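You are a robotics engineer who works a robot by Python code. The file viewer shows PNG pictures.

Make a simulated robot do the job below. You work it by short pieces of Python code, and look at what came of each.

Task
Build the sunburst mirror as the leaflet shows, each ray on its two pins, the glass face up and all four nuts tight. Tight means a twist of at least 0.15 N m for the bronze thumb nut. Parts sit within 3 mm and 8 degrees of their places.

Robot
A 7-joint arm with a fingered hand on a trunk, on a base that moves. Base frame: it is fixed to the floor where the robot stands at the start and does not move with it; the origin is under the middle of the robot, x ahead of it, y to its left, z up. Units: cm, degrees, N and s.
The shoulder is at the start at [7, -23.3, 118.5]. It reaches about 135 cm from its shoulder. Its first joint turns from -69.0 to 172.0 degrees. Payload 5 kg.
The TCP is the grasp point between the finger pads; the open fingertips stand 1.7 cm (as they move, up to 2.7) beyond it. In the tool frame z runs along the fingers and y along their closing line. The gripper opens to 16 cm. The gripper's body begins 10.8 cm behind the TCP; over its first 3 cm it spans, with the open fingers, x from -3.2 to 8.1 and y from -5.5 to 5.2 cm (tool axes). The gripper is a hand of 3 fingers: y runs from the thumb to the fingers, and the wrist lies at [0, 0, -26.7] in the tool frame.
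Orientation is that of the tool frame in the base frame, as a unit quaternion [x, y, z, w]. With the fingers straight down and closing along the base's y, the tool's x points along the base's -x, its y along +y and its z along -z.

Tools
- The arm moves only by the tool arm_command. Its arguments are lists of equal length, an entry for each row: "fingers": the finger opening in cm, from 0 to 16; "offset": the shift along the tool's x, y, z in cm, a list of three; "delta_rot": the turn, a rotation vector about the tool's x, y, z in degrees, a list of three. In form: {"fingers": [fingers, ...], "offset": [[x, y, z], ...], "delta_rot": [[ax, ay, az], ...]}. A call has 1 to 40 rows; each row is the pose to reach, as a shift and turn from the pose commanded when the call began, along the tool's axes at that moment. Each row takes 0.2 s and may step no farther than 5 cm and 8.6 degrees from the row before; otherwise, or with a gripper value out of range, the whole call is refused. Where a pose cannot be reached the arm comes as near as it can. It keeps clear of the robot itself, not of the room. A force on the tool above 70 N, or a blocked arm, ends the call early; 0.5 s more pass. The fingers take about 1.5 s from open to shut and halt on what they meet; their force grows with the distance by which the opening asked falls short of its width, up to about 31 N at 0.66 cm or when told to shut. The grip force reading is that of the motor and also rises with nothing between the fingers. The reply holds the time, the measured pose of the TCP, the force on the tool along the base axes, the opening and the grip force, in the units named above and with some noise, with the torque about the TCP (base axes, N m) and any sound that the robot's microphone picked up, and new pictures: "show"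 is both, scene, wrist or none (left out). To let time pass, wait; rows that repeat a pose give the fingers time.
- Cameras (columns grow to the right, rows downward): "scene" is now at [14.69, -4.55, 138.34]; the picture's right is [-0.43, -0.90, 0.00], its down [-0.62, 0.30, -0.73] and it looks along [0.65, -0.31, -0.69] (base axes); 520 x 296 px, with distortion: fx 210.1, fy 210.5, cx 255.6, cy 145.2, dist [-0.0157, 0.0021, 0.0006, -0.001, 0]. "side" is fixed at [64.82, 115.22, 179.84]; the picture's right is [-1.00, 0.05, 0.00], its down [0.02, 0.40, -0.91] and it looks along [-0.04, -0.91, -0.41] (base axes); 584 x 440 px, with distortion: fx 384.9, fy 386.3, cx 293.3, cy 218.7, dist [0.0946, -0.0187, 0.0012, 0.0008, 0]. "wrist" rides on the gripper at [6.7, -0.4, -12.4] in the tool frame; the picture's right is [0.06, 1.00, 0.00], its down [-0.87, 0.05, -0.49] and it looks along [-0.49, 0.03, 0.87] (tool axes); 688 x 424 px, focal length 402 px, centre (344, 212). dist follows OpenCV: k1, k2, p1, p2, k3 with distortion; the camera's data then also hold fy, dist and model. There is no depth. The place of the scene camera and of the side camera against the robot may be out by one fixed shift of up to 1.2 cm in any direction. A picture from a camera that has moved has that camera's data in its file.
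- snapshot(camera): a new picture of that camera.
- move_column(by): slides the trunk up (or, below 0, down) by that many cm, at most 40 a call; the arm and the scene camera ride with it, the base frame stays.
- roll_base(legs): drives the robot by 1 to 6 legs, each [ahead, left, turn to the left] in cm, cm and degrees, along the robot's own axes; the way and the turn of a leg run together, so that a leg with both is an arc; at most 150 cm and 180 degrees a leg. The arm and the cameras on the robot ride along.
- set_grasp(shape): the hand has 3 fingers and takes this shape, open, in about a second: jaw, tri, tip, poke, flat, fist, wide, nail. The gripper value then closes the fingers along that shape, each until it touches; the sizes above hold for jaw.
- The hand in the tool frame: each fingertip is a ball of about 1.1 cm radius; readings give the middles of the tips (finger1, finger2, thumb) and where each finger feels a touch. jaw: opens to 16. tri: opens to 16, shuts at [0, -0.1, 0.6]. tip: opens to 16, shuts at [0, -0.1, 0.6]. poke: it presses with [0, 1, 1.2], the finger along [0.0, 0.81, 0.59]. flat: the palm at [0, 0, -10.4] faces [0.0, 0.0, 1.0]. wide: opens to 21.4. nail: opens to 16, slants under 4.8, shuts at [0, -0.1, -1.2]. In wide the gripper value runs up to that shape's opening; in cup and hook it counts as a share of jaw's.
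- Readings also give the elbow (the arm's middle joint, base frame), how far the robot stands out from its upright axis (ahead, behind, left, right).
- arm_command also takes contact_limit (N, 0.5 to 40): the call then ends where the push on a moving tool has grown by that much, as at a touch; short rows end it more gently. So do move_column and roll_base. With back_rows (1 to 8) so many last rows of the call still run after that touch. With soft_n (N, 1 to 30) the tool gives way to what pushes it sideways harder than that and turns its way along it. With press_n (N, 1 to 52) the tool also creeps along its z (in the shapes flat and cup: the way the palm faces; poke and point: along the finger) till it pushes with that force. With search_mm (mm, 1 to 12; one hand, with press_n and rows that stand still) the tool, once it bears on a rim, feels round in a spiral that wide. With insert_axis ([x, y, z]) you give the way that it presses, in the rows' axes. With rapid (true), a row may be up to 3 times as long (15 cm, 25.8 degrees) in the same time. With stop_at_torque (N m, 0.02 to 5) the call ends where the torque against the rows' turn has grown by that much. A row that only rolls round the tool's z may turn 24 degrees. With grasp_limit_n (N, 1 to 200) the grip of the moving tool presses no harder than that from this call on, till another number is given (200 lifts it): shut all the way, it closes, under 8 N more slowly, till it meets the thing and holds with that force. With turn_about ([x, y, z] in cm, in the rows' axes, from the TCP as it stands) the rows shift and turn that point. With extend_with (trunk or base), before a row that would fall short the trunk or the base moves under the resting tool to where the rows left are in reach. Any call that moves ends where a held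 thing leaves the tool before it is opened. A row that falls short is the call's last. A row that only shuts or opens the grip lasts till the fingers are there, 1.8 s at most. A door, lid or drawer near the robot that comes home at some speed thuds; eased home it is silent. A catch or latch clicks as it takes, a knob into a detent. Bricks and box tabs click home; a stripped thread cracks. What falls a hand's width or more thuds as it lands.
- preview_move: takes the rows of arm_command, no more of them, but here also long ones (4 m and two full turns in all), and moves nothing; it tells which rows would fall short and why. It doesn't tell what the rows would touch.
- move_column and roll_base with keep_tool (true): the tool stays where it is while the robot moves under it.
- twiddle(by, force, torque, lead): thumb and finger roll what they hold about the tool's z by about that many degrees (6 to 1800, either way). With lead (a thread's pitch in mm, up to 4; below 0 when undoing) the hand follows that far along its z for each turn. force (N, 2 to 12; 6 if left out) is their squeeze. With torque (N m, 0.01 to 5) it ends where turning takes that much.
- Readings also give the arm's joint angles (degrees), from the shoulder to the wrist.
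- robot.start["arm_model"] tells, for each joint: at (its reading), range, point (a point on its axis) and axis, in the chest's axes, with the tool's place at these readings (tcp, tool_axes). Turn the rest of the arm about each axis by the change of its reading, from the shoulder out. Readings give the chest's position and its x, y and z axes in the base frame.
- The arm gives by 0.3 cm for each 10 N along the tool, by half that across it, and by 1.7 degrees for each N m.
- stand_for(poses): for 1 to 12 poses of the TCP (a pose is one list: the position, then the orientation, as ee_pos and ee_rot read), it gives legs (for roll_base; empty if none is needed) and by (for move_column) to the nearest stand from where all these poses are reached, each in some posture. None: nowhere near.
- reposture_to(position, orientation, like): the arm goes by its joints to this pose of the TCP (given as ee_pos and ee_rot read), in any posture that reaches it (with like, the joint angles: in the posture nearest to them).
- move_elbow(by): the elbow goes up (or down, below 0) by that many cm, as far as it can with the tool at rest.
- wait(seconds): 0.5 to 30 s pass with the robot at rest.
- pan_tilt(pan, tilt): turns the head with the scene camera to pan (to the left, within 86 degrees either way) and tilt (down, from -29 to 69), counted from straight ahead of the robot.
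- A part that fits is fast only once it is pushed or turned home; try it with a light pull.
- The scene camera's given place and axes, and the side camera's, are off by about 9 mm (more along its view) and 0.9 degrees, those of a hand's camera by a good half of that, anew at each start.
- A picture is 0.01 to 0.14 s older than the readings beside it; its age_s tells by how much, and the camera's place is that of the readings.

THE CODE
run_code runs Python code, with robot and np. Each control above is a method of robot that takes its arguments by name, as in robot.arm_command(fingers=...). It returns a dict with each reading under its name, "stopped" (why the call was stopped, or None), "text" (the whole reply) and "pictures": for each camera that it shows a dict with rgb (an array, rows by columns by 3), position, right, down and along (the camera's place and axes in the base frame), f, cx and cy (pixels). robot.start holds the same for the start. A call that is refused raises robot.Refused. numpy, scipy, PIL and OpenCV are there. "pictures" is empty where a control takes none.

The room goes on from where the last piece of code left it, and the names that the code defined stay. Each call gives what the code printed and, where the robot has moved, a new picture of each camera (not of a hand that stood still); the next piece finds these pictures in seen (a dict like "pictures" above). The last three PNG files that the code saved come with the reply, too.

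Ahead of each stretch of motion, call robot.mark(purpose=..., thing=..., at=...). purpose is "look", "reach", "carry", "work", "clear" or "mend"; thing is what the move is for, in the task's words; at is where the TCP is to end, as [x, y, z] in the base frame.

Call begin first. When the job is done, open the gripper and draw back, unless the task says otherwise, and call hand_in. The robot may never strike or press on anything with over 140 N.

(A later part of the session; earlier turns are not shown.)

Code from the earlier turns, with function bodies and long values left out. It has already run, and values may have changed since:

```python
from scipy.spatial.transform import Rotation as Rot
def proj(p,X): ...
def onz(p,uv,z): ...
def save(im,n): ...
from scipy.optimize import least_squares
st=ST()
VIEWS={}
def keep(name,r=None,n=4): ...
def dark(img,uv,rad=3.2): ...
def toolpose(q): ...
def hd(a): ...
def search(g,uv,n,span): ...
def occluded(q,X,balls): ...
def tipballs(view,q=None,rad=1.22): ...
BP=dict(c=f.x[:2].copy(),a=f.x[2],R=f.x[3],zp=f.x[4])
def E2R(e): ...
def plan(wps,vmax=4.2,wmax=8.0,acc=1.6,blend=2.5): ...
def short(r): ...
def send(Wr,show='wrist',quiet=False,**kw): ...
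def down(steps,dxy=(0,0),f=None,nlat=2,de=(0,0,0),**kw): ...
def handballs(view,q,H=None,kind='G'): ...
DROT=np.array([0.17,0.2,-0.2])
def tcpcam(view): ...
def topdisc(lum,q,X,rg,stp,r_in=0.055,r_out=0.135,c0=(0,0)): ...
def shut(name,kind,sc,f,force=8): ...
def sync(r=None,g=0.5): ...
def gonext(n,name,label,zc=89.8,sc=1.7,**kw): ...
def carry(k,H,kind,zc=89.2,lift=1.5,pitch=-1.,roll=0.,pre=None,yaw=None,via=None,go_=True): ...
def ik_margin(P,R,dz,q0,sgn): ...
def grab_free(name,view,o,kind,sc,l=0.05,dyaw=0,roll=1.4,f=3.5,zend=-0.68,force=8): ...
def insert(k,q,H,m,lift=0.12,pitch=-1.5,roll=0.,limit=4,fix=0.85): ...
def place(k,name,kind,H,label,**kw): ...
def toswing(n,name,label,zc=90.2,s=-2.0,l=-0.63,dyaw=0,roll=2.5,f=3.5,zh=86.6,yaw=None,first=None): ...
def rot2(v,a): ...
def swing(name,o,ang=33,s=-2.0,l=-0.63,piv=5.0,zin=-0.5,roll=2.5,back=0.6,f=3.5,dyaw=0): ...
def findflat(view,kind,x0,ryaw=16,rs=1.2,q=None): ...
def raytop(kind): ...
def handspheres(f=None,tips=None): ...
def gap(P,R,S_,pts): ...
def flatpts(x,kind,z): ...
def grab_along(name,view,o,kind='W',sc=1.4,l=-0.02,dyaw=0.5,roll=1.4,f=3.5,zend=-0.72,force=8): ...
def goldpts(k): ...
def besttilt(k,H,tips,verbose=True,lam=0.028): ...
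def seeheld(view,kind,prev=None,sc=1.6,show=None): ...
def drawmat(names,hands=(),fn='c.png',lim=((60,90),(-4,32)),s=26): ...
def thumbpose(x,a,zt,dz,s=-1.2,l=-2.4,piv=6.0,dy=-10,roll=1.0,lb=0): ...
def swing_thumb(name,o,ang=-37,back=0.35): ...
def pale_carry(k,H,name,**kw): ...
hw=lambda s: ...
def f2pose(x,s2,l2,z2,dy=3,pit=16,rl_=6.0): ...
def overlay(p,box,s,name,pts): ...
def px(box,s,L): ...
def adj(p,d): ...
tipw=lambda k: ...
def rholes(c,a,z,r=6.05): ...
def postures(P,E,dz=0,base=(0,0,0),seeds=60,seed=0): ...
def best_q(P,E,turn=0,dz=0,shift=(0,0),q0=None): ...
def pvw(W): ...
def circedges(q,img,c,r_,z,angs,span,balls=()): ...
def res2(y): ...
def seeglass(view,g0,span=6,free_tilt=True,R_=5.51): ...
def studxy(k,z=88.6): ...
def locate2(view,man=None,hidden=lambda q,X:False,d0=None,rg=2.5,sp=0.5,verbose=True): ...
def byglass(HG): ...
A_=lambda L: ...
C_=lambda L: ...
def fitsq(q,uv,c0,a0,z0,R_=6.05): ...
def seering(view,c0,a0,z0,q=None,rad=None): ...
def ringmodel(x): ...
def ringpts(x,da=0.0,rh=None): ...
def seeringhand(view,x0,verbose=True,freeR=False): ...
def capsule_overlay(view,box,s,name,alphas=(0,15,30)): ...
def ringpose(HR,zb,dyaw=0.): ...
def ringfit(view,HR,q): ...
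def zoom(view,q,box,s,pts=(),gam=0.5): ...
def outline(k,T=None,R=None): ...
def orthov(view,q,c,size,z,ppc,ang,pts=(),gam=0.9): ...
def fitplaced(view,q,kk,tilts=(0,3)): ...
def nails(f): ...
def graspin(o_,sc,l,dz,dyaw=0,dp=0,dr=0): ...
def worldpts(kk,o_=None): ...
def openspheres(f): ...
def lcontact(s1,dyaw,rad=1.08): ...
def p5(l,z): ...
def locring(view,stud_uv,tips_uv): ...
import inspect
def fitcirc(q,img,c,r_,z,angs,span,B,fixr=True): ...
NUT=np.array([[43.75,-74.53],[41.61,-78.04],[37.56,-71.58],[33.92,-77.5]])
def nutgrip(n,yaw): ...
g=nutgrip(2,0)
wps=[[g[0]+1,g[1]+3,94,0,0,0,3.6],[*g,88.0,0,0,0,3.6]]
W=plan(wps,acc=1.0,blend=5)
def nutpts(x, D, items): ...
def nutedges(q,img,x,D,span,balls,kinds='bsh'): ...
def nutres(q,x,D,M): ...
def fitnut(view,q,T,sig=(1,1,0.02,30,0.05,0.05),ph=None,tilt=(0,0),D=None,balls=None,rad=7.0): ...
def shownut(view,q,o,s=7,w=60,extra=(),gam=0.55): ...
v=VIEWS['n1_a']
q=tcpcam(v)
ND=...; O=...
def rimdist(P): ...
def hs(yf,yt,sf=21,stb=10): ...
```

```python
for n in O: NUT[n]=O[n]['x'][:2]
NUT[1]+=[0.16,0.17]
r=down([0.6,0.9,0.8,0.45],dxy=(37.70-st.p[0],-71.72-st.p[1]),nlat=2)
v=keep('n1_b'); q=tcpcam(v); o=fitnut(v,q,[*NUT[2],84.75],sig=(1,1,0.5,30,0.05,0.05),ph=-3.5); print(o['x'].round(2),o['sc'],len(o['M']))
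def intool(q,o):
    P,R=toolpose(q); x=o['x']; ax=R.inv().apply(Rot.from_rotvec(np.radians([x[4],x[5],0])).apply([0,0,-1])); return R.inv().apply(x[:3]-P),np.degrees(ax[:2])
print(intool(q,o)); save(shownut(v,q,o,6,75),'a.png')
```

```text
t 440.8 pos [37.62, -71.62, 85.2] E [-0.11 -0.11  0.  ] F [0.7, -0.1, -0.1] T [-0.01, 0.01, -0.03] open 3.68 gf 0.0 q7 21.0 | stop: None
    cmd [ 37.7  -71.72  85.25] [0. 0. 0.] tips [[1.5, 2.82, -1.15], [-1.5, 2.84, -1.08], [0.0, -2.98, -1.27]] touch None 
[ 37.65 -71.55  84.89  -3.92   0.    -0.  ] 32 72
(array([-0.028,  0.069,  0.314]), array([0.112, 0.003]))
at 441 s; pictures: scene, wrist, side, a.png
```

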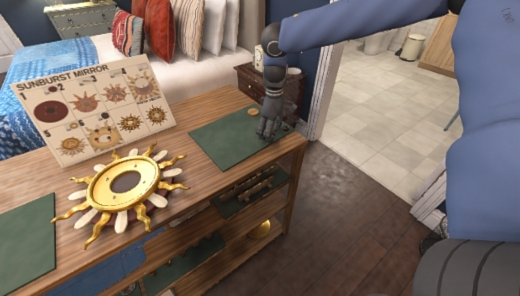

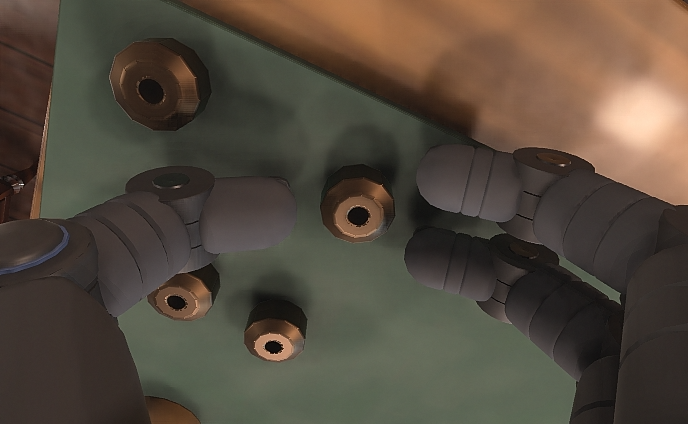

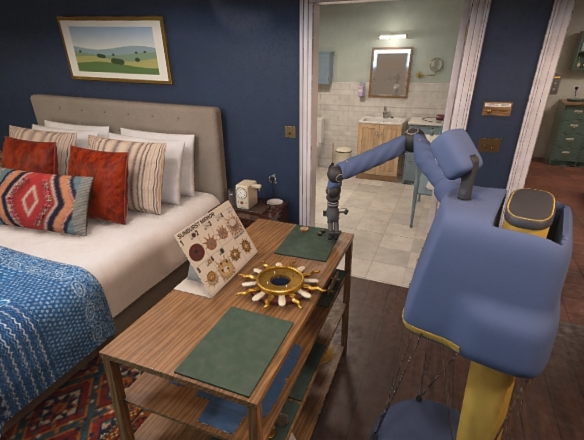

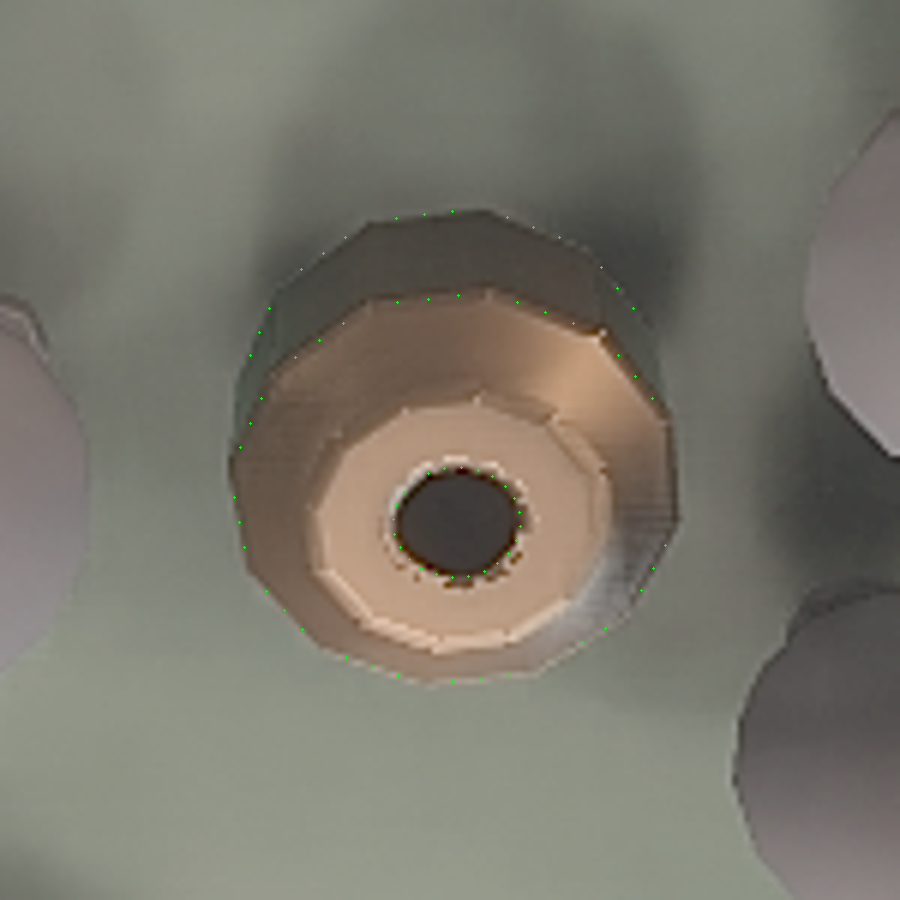

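```python
r=send([[*st.p,*st.e,0]],grasp_limit_n=8,show=None)
v=keep('n1_shut'); q=tcpcam(v); o=fitnut(v,q,[37.65,-71.5,84.85],sig=(1,1,0.3,30,5,5),ph=-3.5); print(o['x'].round(2),o['sc'],len(o['M']),intool(q,o)); A_=shownut(v,q,o,5,65)
if r['grasp_force']>3:
    robot.mark(purpose='carry',thing='bronze thumb nut',at=list(studxy(10,89.0)))
    r=down([-0.4,-0.8,-0.8,-0.8]); v=keep('n1_up'); q=tcpcam(v); P,R=toolpose(q)
    o=fitnut(v,q,P+R.apply([0,0.15,0.55]),sig=(1,1,0.5,30,10,10)); print(o['x'].round(2),o['sc'],len(o['M']),intool(q,o)); save(np.hstack([A_,shownut(v,q,o,5,65)]),'a.png')
```

```text
t 442.3 pos [37.63, -71.63, 85.18] E [-0.11 -0.11  0.  ] F [-0.5, -0.3, 0.1] T [-0.01, -0.01, -0.02] open 1.48 gf 5.5 q7 21.0 | stop: None
    cmd [ 37.7  -71.72  85.25] [0. 0. 0.] tips [[1.52, 1.63, -1.22], [-1.43, 1.59, -1.21], [-0.01, -2.23, -1.36]] touch [[0.95, 1.02, -0.84], [-0.89, 0.84, -0.83], [0.11, -1.21, -1.08]] 
[ 37.67 -71.59  84.91  -6.28   0.62  -1.41] 35 54 (array([-0.039,  0.041,  0.269]), array([-1.295,  0.624]))
t 443.6 pos [37.76, -71.46, 87.87] E [-0.11 -0.23  0.  ] F [-0.1, -0.6, -0.1] T [0.02, 0.01, 0.0] open 1.13 gf 5.7 q7 20.9 | stop: None
    cmd [ 37.7  -71.72  88.05] [0. 0. 0.] tips [[1.52, 1.51, -1.29], [-1.5, 1.58, -1.13], [-0.03, -2.0, -1.36]] touch [[0.99, 0.82, -0.31], [-0.81, 0.79, -0.27], [0.2, -1.11, -0.66]] 
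[ 37.86 -71.57  87.33  16.35 -10.93  -1.45] 39 50 (array([-0.096, -0.111,  0.541]), array([ -1.233, -10.862]))
at 444 s; pictures: scene, wrist, side, a.png
```

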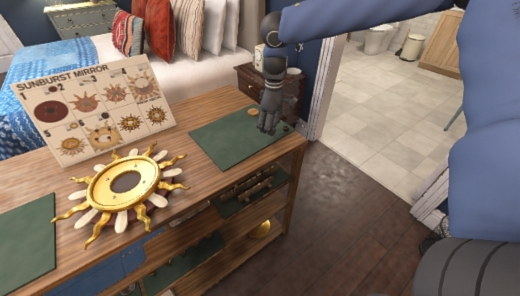

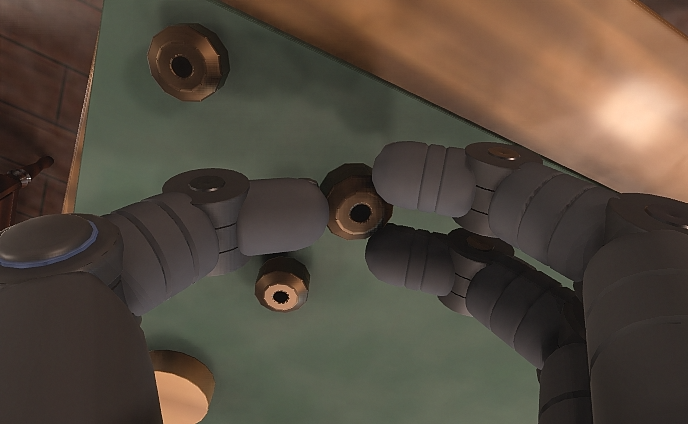

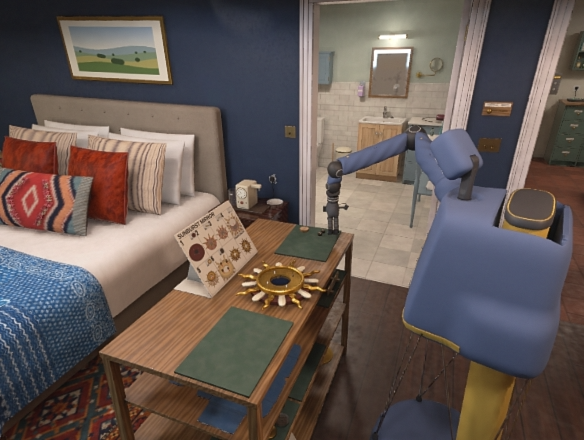

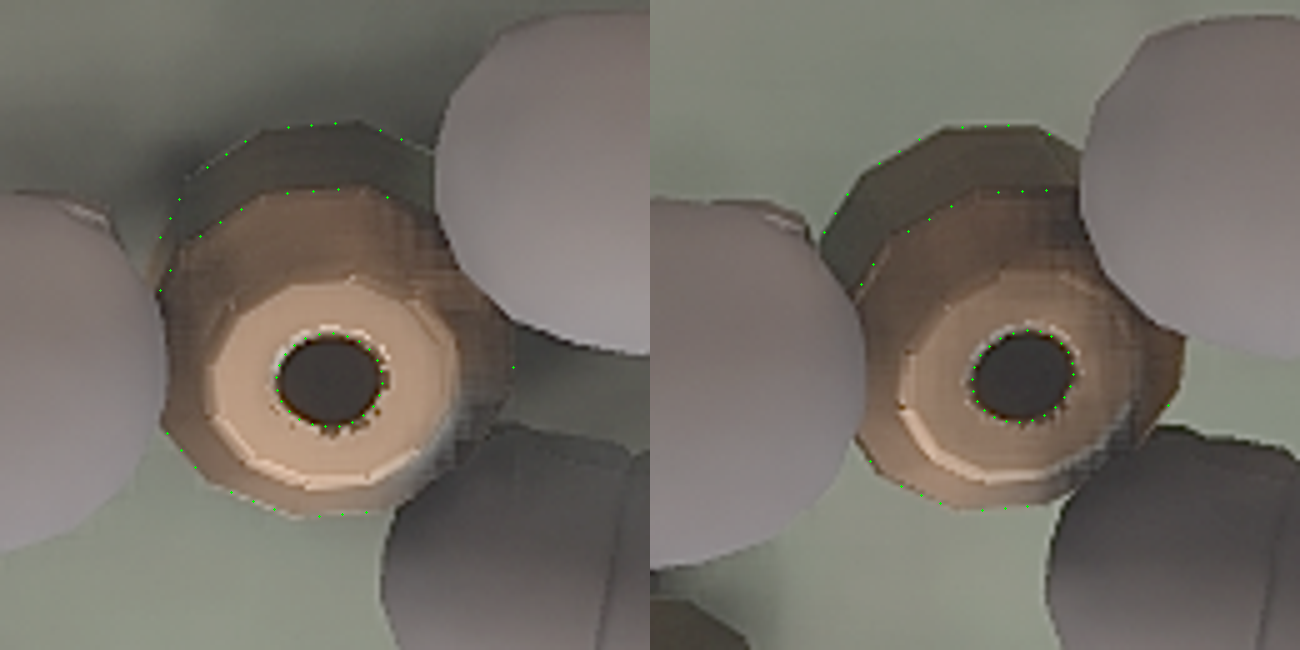

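```python
r=robot.wait(seconds=1.5); st.last=r; short(r)
v=keep('n1_up2'); q=tcpcam(v); P,R=toolpose(q)
o2=fitnut(v,q,o['x'][:3],sig=(1,1,0.5,30,10,10),ph=o['x'][3],tilt=o['x'][4:6]); print(o2['x'].round(2),o2['sc'],len(o2['M']),intool(q,o2)); save(shownut(v,q,o2,7,65),'a.png')
```

```text
t 445.1 pos [37.74, -71.46, 87.85] E [-0.11 -0.11  0.  ] F [-0.3, 0.1, -0.8] T [-0.02, 0.03, 0.0] open 1.13 gf 6.1 q7 20.9 | stop: None
    cmd [ 37.7  -71.72  88.05] [0. 0. 0.] tips [[1.52, 1.51, -1.29], [-1.5, 1.58, -1.13], [-0.03, -2.0, -1.36]] touch [[0.94, 0.8, -0.28], [-0.9, 0.79, -0.28], [0.25, -1.04, -0.51]] 
[ 37.82 -71.58  87.36  10.86 -17.02  -2.24] 20 44 (array([-0.075, -0.12 ,  0.488]), array([ -2.133, -16.764]))
at 445 s; pictures: scene, wrist, side, a.png
```

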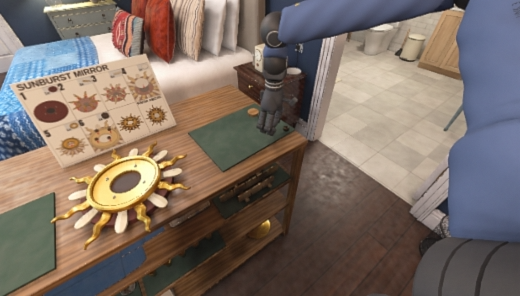

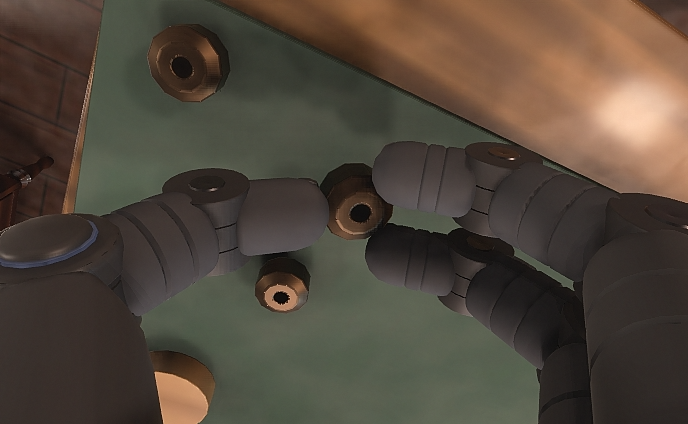

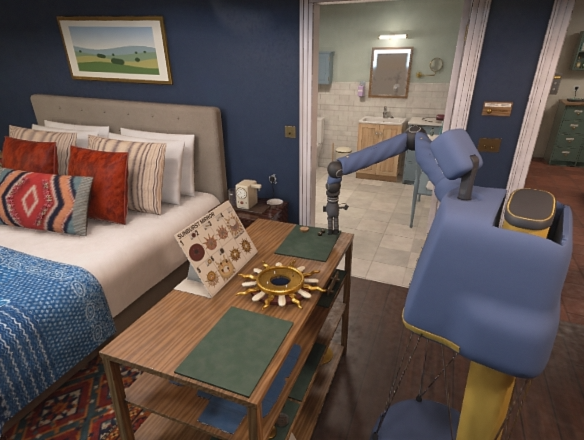

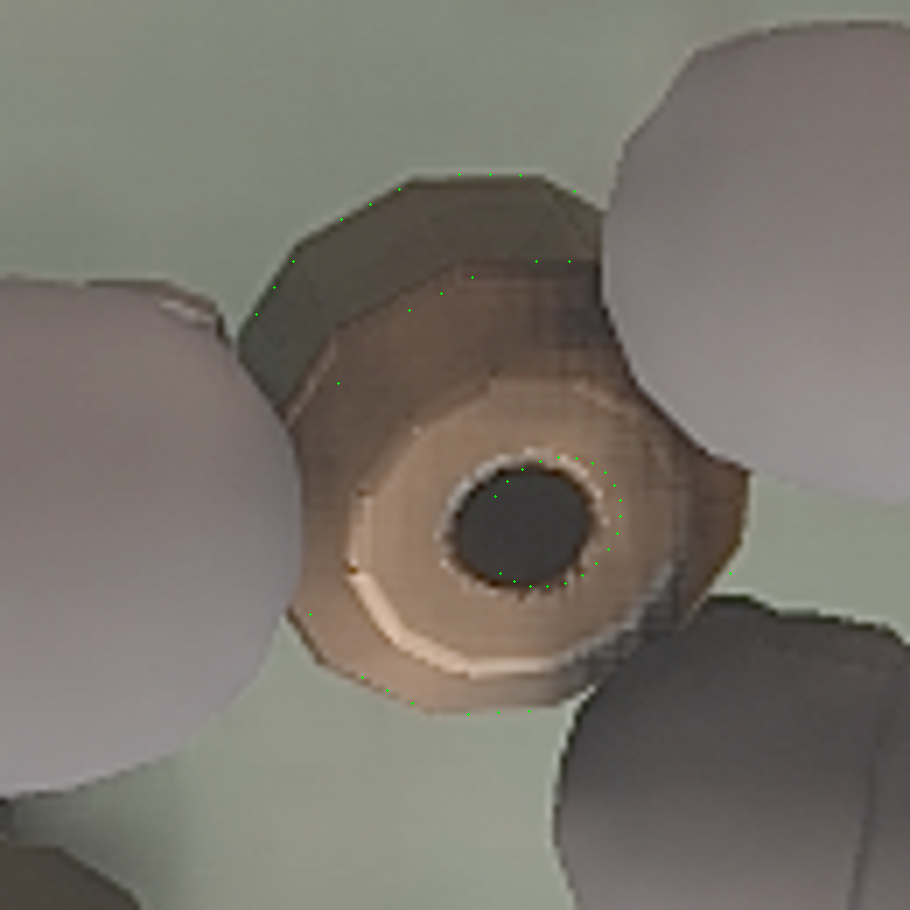

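```python
def fitnut(view,q,T,sig=(1,1,0.02,30,0.05,0.05),ph=None,tilt=(0,0),D=None,balls=None):
    D=ND if D is None else D; balls=tipballs(view,q,1.25) if balls is None else balls; img=view['rgb']; T0=np.array(T,float); best=None
    tilts=np.atleast_2d(tilt)
    for tl in tilts:
        top=T0+Rot.from_rotvec(np.radians([*tl,0])).apply([0,0,D[2]]); u=proj(q,T0+[0,0,D[2]])[0]; sc=402/((top-q['position'])@q['along']); u2,s=dark(img,u,0.55*sc); u2,s=dark(img,u2,0.42*sc)
        T=T0+onz(q,[u2],top[2])[0]-top
        for p0 in([0,10,20] if ph is None else [ph]):
            x=np.r_[T,p0,tl]; xp=np.r_[T0,p0,tl]
            for span in(2.5,1.6,1.2):
                M=nutedges(q,img,x,D,span,balls)
                f=least_squares(lambda y:np.r_[nutres(q,y,D,M)/0.3,(y-xp)/np.array(sig)*2],x,loss='soft_l1',f_scale=1.0); x=f.x
            e=nutres(q,x,D,M); sc_=(np.abs(e)<0.3).sum()+(np.abs(e)<0.6).sum()
            if best is None or sc_>best['sc']: best=dict(x=x,M=M,e=e,sc=sc_,u=u2)
    return best
for k in('n1_up','n1_up2'):
    v=VIEWS[k]; q=tcpcam(v); o2=fitnut(v,q,o['x'][:3],sig=(1,1,0.5,30,10,10),ph=o['x'][3],tilt=o['x'][4:6]); print(o2['x'].round(2),o2['sc'],len(o2['M']),intool(q,o2),o2['u'])
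```

```text
[ 37.86 -71.57  87.33  16.34 -10.93  -1.43] 85 51 (array([-0.094, -0.112,  0.539]), array([ -1.219, -10.863])) [360.388 213.25 ]
[ 37.83 -71.57  87.31  16.38 -10.92  -1.33] 85 51 (array([-0.094, -0.112,  0.537]), array([ -1.23 , -10.852])) [360.358 213.239]
at 445 s; pictures: none, as the robot has not moved
```

```python
robot.mark(purpose='mend',thing='bronze thumb nut',at=[37.7,-71.7,86.65])
r=down([0.5,0.9,0.7,0.3],show=None)
r=send([[*st.p,*st.e,3.4]],show=None)
r=down([-0.6,-1.0,-0.9,-0.4],show=None)
r=robot.set_grasp(shape='tip'); st.last=r; st.f=16; short(r)
r=send([[*st.p,*st.e,3.6]])
v=keep('n1_c'); q=tcpcam(v); o=fitnut(v,q,[37.75,-71.5,84.75],sig=(1,1,0.02,30,3,3)); print(o['x'].round(2),o['sc'],len(o['M']),intool(q,o)); save(shownut(v,q,o,6,75),'a.png')
```

```text
t 446.2 pos [37.62, -71.56, 85.58] E [-0.11 -0.11  0.  ] F [1.1, -0.1, -0.3] T [-0.01, -0.02, 0.0] open 1.14 gf 6.0 q7 21.0 | stop: None
    cmd [ 37.7  -71.72  85.65] [0. 0. 0.] tips [[1.52, 1.51, -1.29], [-1.5, 1.56, -1.21], [-0.03, -2.0, -1.36]] touch [[0.79, 0.8, -0.26], [-0.88, 0.81, -0.25], [0.21, -1.15, -0.61]] 
t 447.6 pos [37.64, -71.56, 85.6] E [-0.11 -0.11  0.  ] F [0.1, 0.3, -0.4] T [0.01, -0.02, 0.02] open 3.18 gf 0.0 q7 21.0 | stop: None
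    cmd [ 37.7  -71.72  85.65] [0. 0. 0.] tips [[1.52, 2.7, -1.18], [-1.51, 2.84, -1.09], [-0.03, -2.89, -1.28]] touch None 
t 448.8 pos [37.84, -71.46, 88.33] E [-0.11 -0.23  0.  ] F [-0.4, 0.0, -0.9] T [0.02, -0.04, -0.01] open 3.18 gf 0.0 q7 20.9 | stop: None
    cmd [ 37.7  -71.72  88.55] [0. 0. 0.] tips [[1.52, 2.7, -1.18], [-1.51, 2.84, -1.09], [-0.03, -2.89, -1.28]] touch None 
t 449.7 pos [37.83, -71.47, 88.31] E [-0.11 -0.11  0.  ] F [-0.1, 0.7, 0.5] T [0.03, -0.01, 0.0] open 15.68 gf 0.2 q7 20.9 | stop: None
    cmd [ 37.7  -71.72  88.55] [0. 0. 0.] tips [[1.53, 9.08, 0.59], [-1.47, 9.01, 0.63], [0.0, -8.89, 0.65]] touch None 
t 452.4 pos [37.83, -71.47, 88.31] E [-0.11 -0.11  0.  ] F [-0.4, 0.3, 0.1] T [-0.01, 0.03, 0.0] open 3.69 gf 0.0 q7 20.9 | stop: None
    cmd [ 37.7  -71.72  88.55] [0. 0. 0.] tips [[1.51, 2.65, 0.56], [-1.6, 2.71, 0.58], [0.0, -3.01, 0.37]] touch None 
[ 37.91 -71.72  84.76  13.31  -0.19  -0.16] 110 72 (array([-0.07 , -0.253,  3.548]), array([-0.051, -0.194]))
at 452 s; pictures: scene, wrist, side, a.png
```

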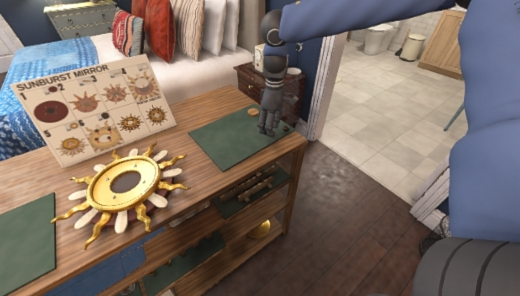

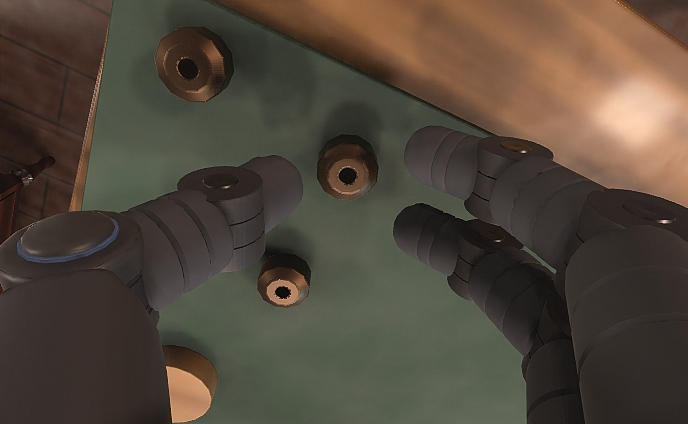

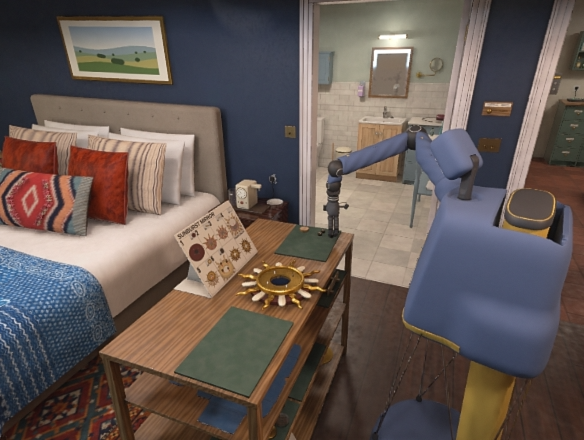

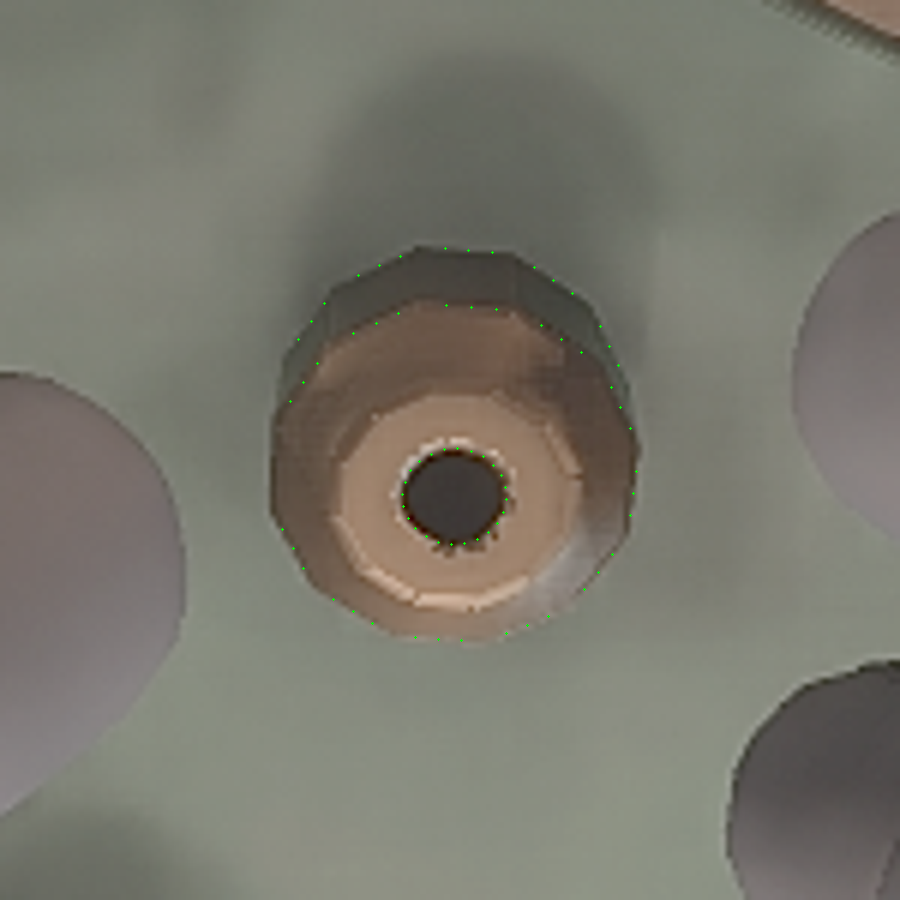

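```python
robot.mark(purpose='reach',thing='bronze thumb nut',at=[37.87,-71.95,86.6])
r=down([0.5,0.7,0.45],dxy=(0.17,-0.25),de=(0,0,2),nlat=2,show=None)
r=send([[*st.p,*st.e,3.6]]*2,press_n=3)
v=keep('n1_d'); q=tcpcam(v); o=fitnut(v,q,[37.85,-71.8,84.8],sig=(1,1,0.3,30,1,1),ph=13.3); print(o['x'].round(2),o['sc'],len(o['M']),intool(q,o)); save(shownut(v,q,o,6,75),'a.png')
```

```text
t 453.5 pos [37.78, -71.63, 86.77] E [-0.12 -0.11  2.18] F [-0.4, -0.9, 1.7] T [-0.07, 0.03, 0.0] open 3.69 gf 0.0 q7 19.7 | stop: None
    cmd [ 37.87 -71.97  86.9 ] [0. 0. 2.] tips [[1.48, 2.92, 0.61], [-1.48, 2.86, 0.6], [-0.08, -3.07, 0.53]] touch [None, None, [0.15, -3.32, 1.79]] 
t 454.3 pos [37.77, -71.65, 86.74] E [-0.12 -0.23  2.06] F [0.6, 0.6, 5.0] T [-0.13, 0.0, 0.01] open 3.67 gf 0.1 q7 19.7 | stop: None
    cmd [ 37.87 -71.97  86.74] [0. 0. 2.] tips [[1.48, 2.92, 0.61], [-1.48, 2.86, 0.6], [-0.08, -3.07, 0.53]] touch [None, None, [0.31, -3.22, 1.77]] 
[ 37.77 -71.74  84.82  12.19  -0.03  -0.52] 99 66 (array([ 0.006, -0.163,  1.914]), array([-0.298, -2.091]))
at 454 s; pictures: scene, wrist, side, a.png
```

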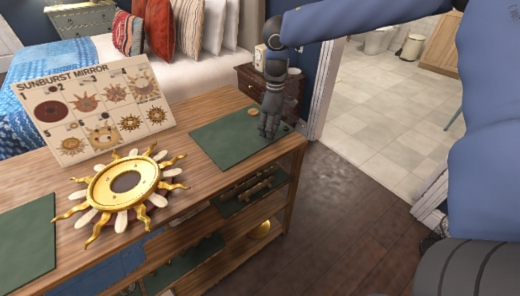

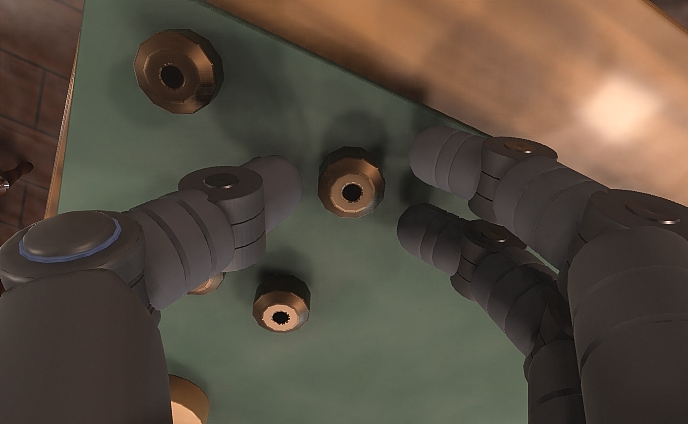

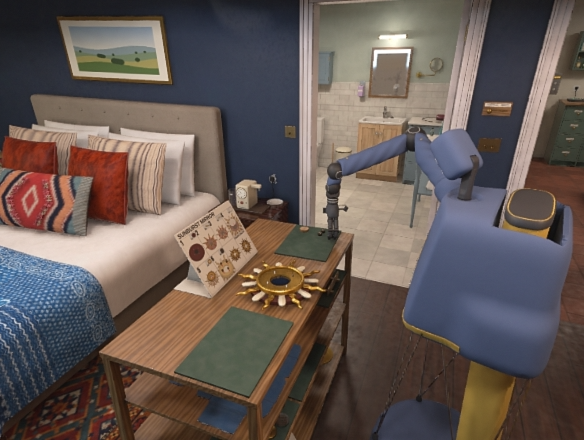

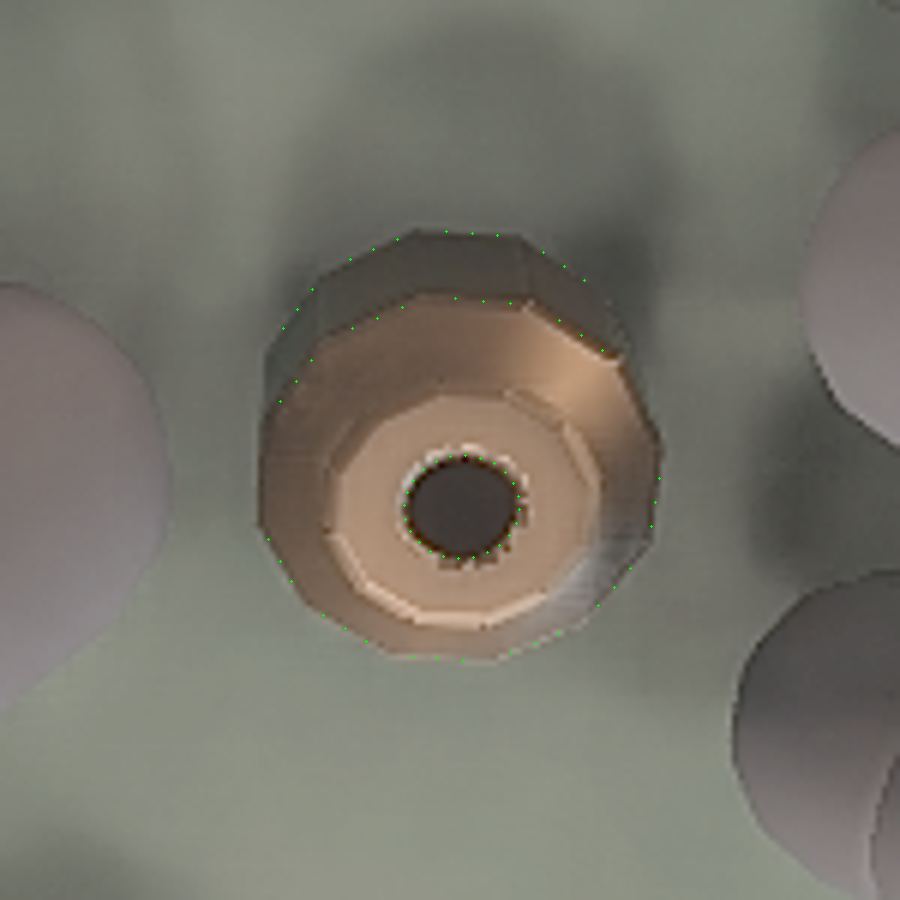

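```python
st.p[2]=86.74
W=[[st.p[0],st.p[1]-0.05,86.72,0,0,0.6,3.6],[st.p[0],st.p[1]-0.05,86.72,0,0,0.6,3.6],[st.p[0],st.p[1]-0.05,86.72,0,0,0.6,0]]
r=send(W,press_n=3,grasp_limit_n=5,show=None)
v=keep('n1_shut2'); q=tcpcam(v); o=fitnut(v,q,[37.77,-71.7,84.82],sig=(1,1,0.3,30,5,5)); print(o['x'].round(2),o['sc'],len(o['M']),intool(q,o)); A_=shownut(v,q,o,5,65); save(A_,'a.png')
```

```text
t 456.2 pos [37.87, -71.71, 86.71] E [-0.   -0.11  0.8 ] F [0.3, -1.8, 1.6] T [-0.09, 0.0, 0.02] open 1.37 gf 4.6 q7 20.3 | stop: None
    cmd [ 37.87 -72.02  86.71] [0.  0.  0.6] tips [[1.49, 1.66, 0.64], [-1.47, 1.79, 0.58], [0.0, -1.8, 0.54]] touch [[0.88, 1.09, 0.62], [-0.9, 1.1, 0.62], [0.09, -1.09, 0.93]] 
[ 37.97 -71.42  84.85   7.9   -1.8   -1.  ] 73 46 (array([-0.093,  0.262,  1.861]), array([-0.884, -2.605]))
at 456 s; pictures: scene, wrist, side, a.png
```

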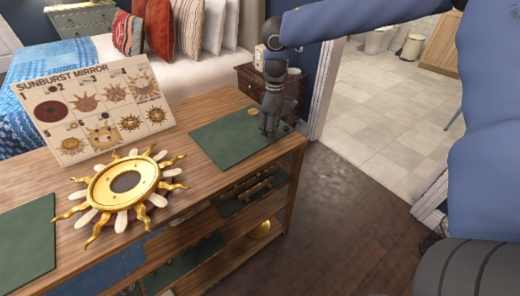

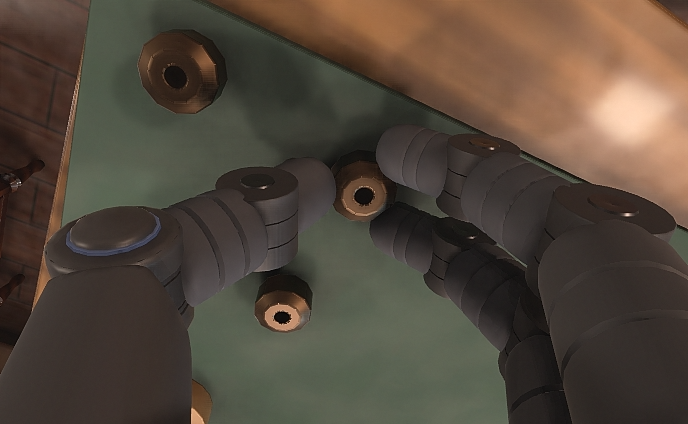

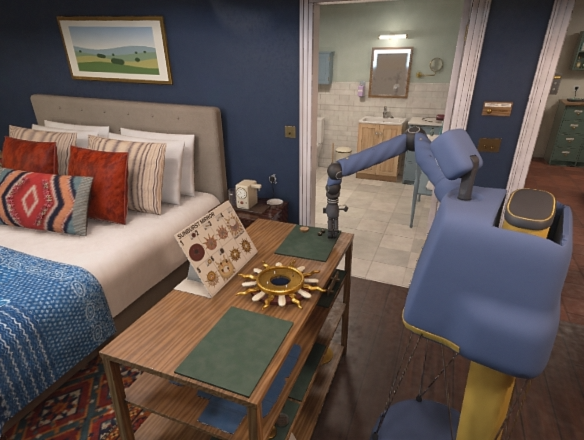

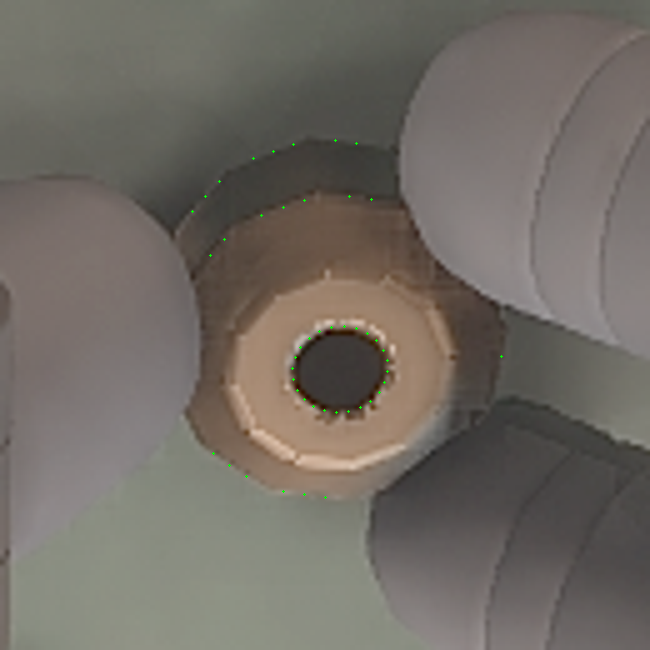

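```python
robot.mark(purpose='carry',thing='bronze thumb nut',at=list(studxy(10,90.3)))
r=down([-0.4,-0.8,-0.8]); v=keep('n1_up3'); q=tcpcam(v); P,R=toolpose(q)
o=fitnut(v,q,P+R.apply([-0.09,0.2,1.86]),sig=(1,1,0.5,30,10,10),tilt=[(0,0),(-6,0),(6,0)]); print(o['x'].round(2),o['sc'],len(o['M']),intool(q,o)); save(np.hstack([A_,shownut(v,q,o,5,65)]),'a.png')
```

```text
t 457.3 pos [37.66, -71.57, 88.62] E [-0.   -0.23  0.92] F [-0.1, 0.8, -0.1] T [0.02, 0.01, -0.02] open 1.21 gf 5.1 q7 20.2 | stop: None
    cmd [ 37.87 -72.02  88.71] [0.  0.  0.6] tips [[1.5, 1.68, 0.72], [-1.47, 1.79, 0.58], [-0.05, -1.72, 0.5]] touch [[0.93, 1.05, 0.58], [-0.83, 1.08, 0.61], [0.13, -0.84, 0.49]] 
[ 37.76 -71.24  86.78  10.83  -1.72  -2.19] 86 47 (array([-0.09 ,  0.296,  1.842]), array([-1.958, -2.632]))
at 457 s; pictures: scene, wrist, side, a.png
```

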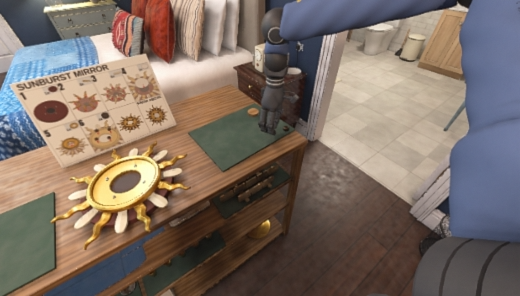

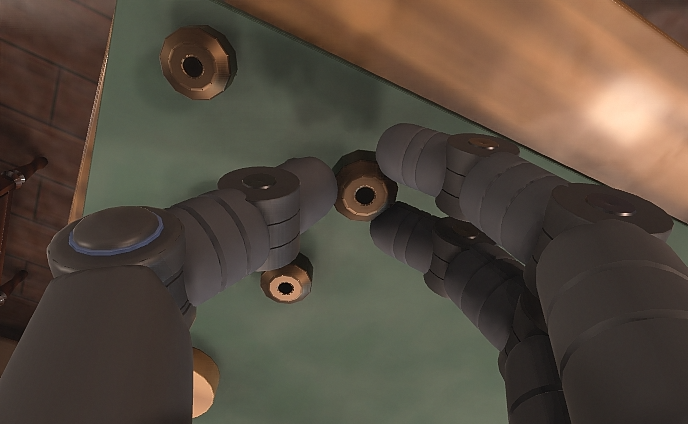

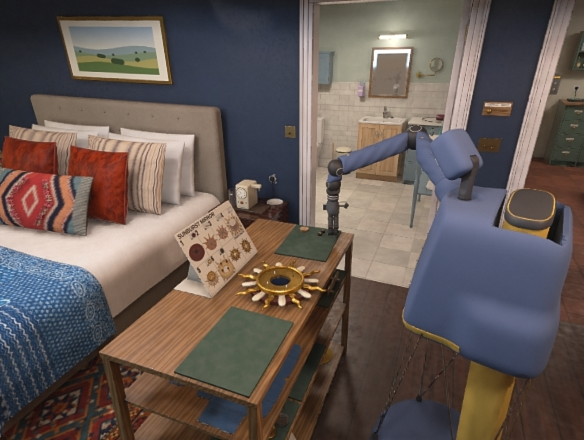

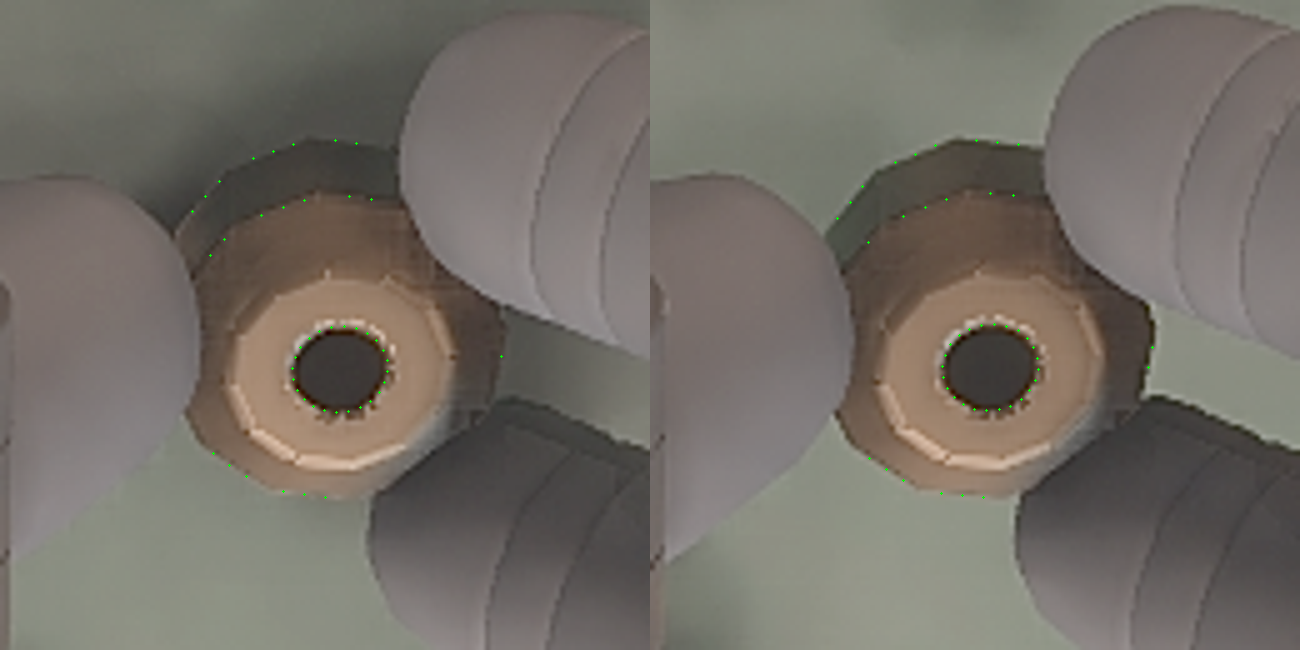

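```python
HN=intool(q,o)[0]
def over(k,yaw,HN,dz):   # TCP for the nut's underside dz above stud k's top
    return studxy(k,88.54+dz)-E2R([yaw,0,0]).apply(HN)
T_=over(10,35,HN,2.6); print(T_)
wps=[[st.p[0]+1.0,st.p[1]+1.5,92,2,0,0,0],[T_[0]-2,T_[1]-5,95,31,0,0,0],[*T_,35,0,0,0]]
W=plan(wps,acc=0.8,blend=4); print(len(W))
if pvw(W):
    r=send(W); v=keep('n1_hover'); q=tcpcam(v); P,R=toolpose(q)
    o=fitnut(v,q,P+R.apply(HN),sig=(1,1,0.5,30,10,10)); print(o['x'].round(2),o['sc'],len(o['M']),intool(q,o)); save(shownut(v,q,o,6,85,extra=[studxy(10,88.54)],gam=0.7),'a.png')
```

```text
[ 60.445 -29.763  92.982]
18
preview: every row is in reach
t 462.0 pos [60.3, -29.47, 93.04] E [34.8  -0.33 -0.1 ] F [-0.4, 0.3, -0.8] T [0.03, -0.01, 0.05] open 1.15 gf 5.3 q7 27.4 | stop: None
    cmd [ 60.45 -29.76  92.98] [35.  0.  0.] tips [[1.5, 1.62, 0.7], [-1.53, 1.64, 0.57], [-0.04, -1.75, 0.52]] touch [[0.82, 1.14, 0.57], [-0.89, 1.08, 0.58], [0.12, -0.8, 0.62]] 
[ 60.22 -29.22  91.28  14.55   1.44  -2.48] 67 46 (array([-0.063,  0.257,  1.761]), array([-2.53 , -0.134]))
at 462 s; pictures: scene, wrist, side, a.png
```

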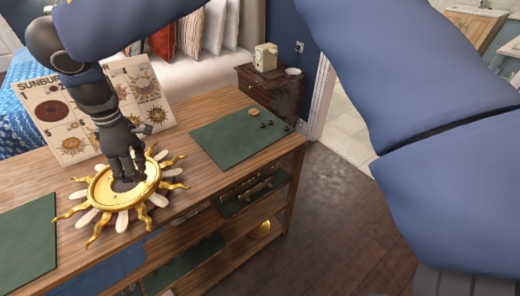

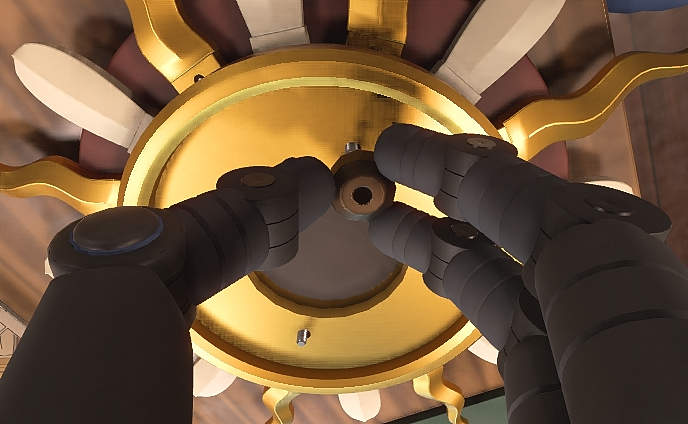

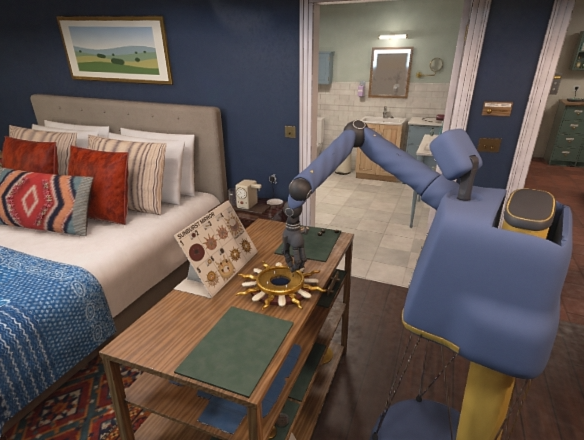

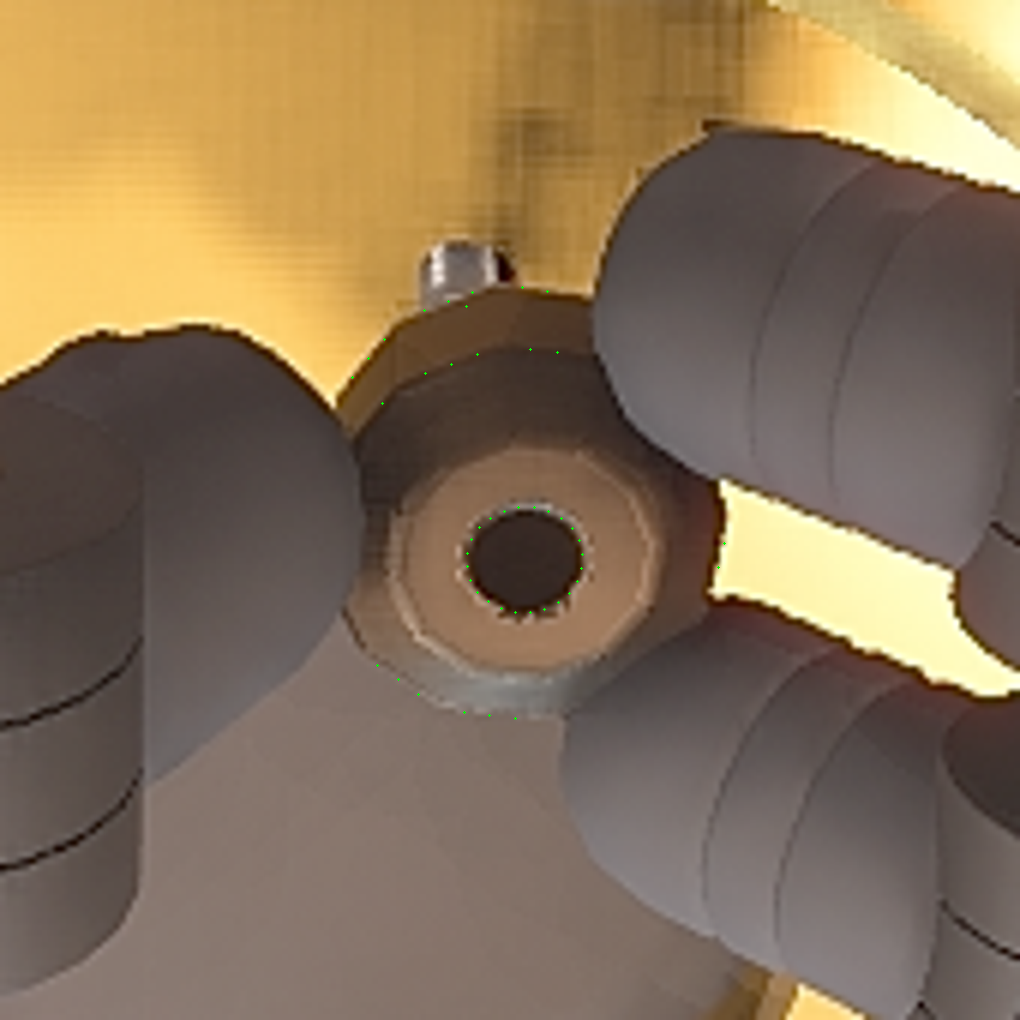

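```python
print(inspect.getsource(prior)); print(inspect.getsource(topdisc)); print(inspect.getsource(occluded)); print(DROT)
ZS=88.54
def handballs(view,q):
    B=[]
    for t in view['r']['fingertips']:
        t=np.array(t); sg=np.sign(t[1])
        if view['r']['shape']=='nail' and view['r']['opening']<6:
            B+=[(t+k*np.array([0,sg*0.55,-0.2]),1.35) for k in range(5)]+[(t+np.array([0,sg*2.3,-0.8])+k*np.array([0,sg*0.55,-0.55]),1.6) for k in range(14)]
        elif view['r']['opening']<6:
            B+=[(t,1.3)]+[(t+k*np.array([0,sg*0.4,-0.45]),1.5) for k in range(1,8)]+[(t+np.array([0,sg*2.8,-3.2])+k*np.array([0,sg*0.1,-0.7]),1.9) for k in range(10)]
        else: B+=[(t+k*np.array([0,-sg*0.15,-0.6]),1.7) for k in range(16)]
    P,R=toolpose(q); return [(P+R.apply(c),r_) for c,r_ in B]
CIR=np.array([[4.55,87.75],[8.96,88.6],[9.25,88.9],[10.1,88.9]]); RC=np.array([0.0,0.16])
v=VIEWS['after_ring']; 
for k in('after_ring','n1_hover'):
    v=VIEWS[k]; q=tcpcam(v); B=handballs(v,q); c=BP['c']+RC+([0,0.06] if k=='after_ring' else 0)
    pts=[X for X in [[*(c+r_*hd(a)),z] for a in np.arange(0,360,3) for r_,z in CIR] if not occluded(q,np.array(X),B)]
    if k=='n1_hover': save(zoom(v,q,(100,20,540,410),3,pts=pts+[studxy(2,ZS)],gam=1),'a.png')
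```

```text
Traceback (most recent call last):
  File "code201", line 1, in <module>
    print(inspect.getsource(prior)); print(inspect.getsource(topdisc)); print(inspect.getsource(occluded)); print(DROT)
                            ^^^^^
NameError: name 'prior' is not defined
at 462 s; pictures: none, as the robot has not moved
```

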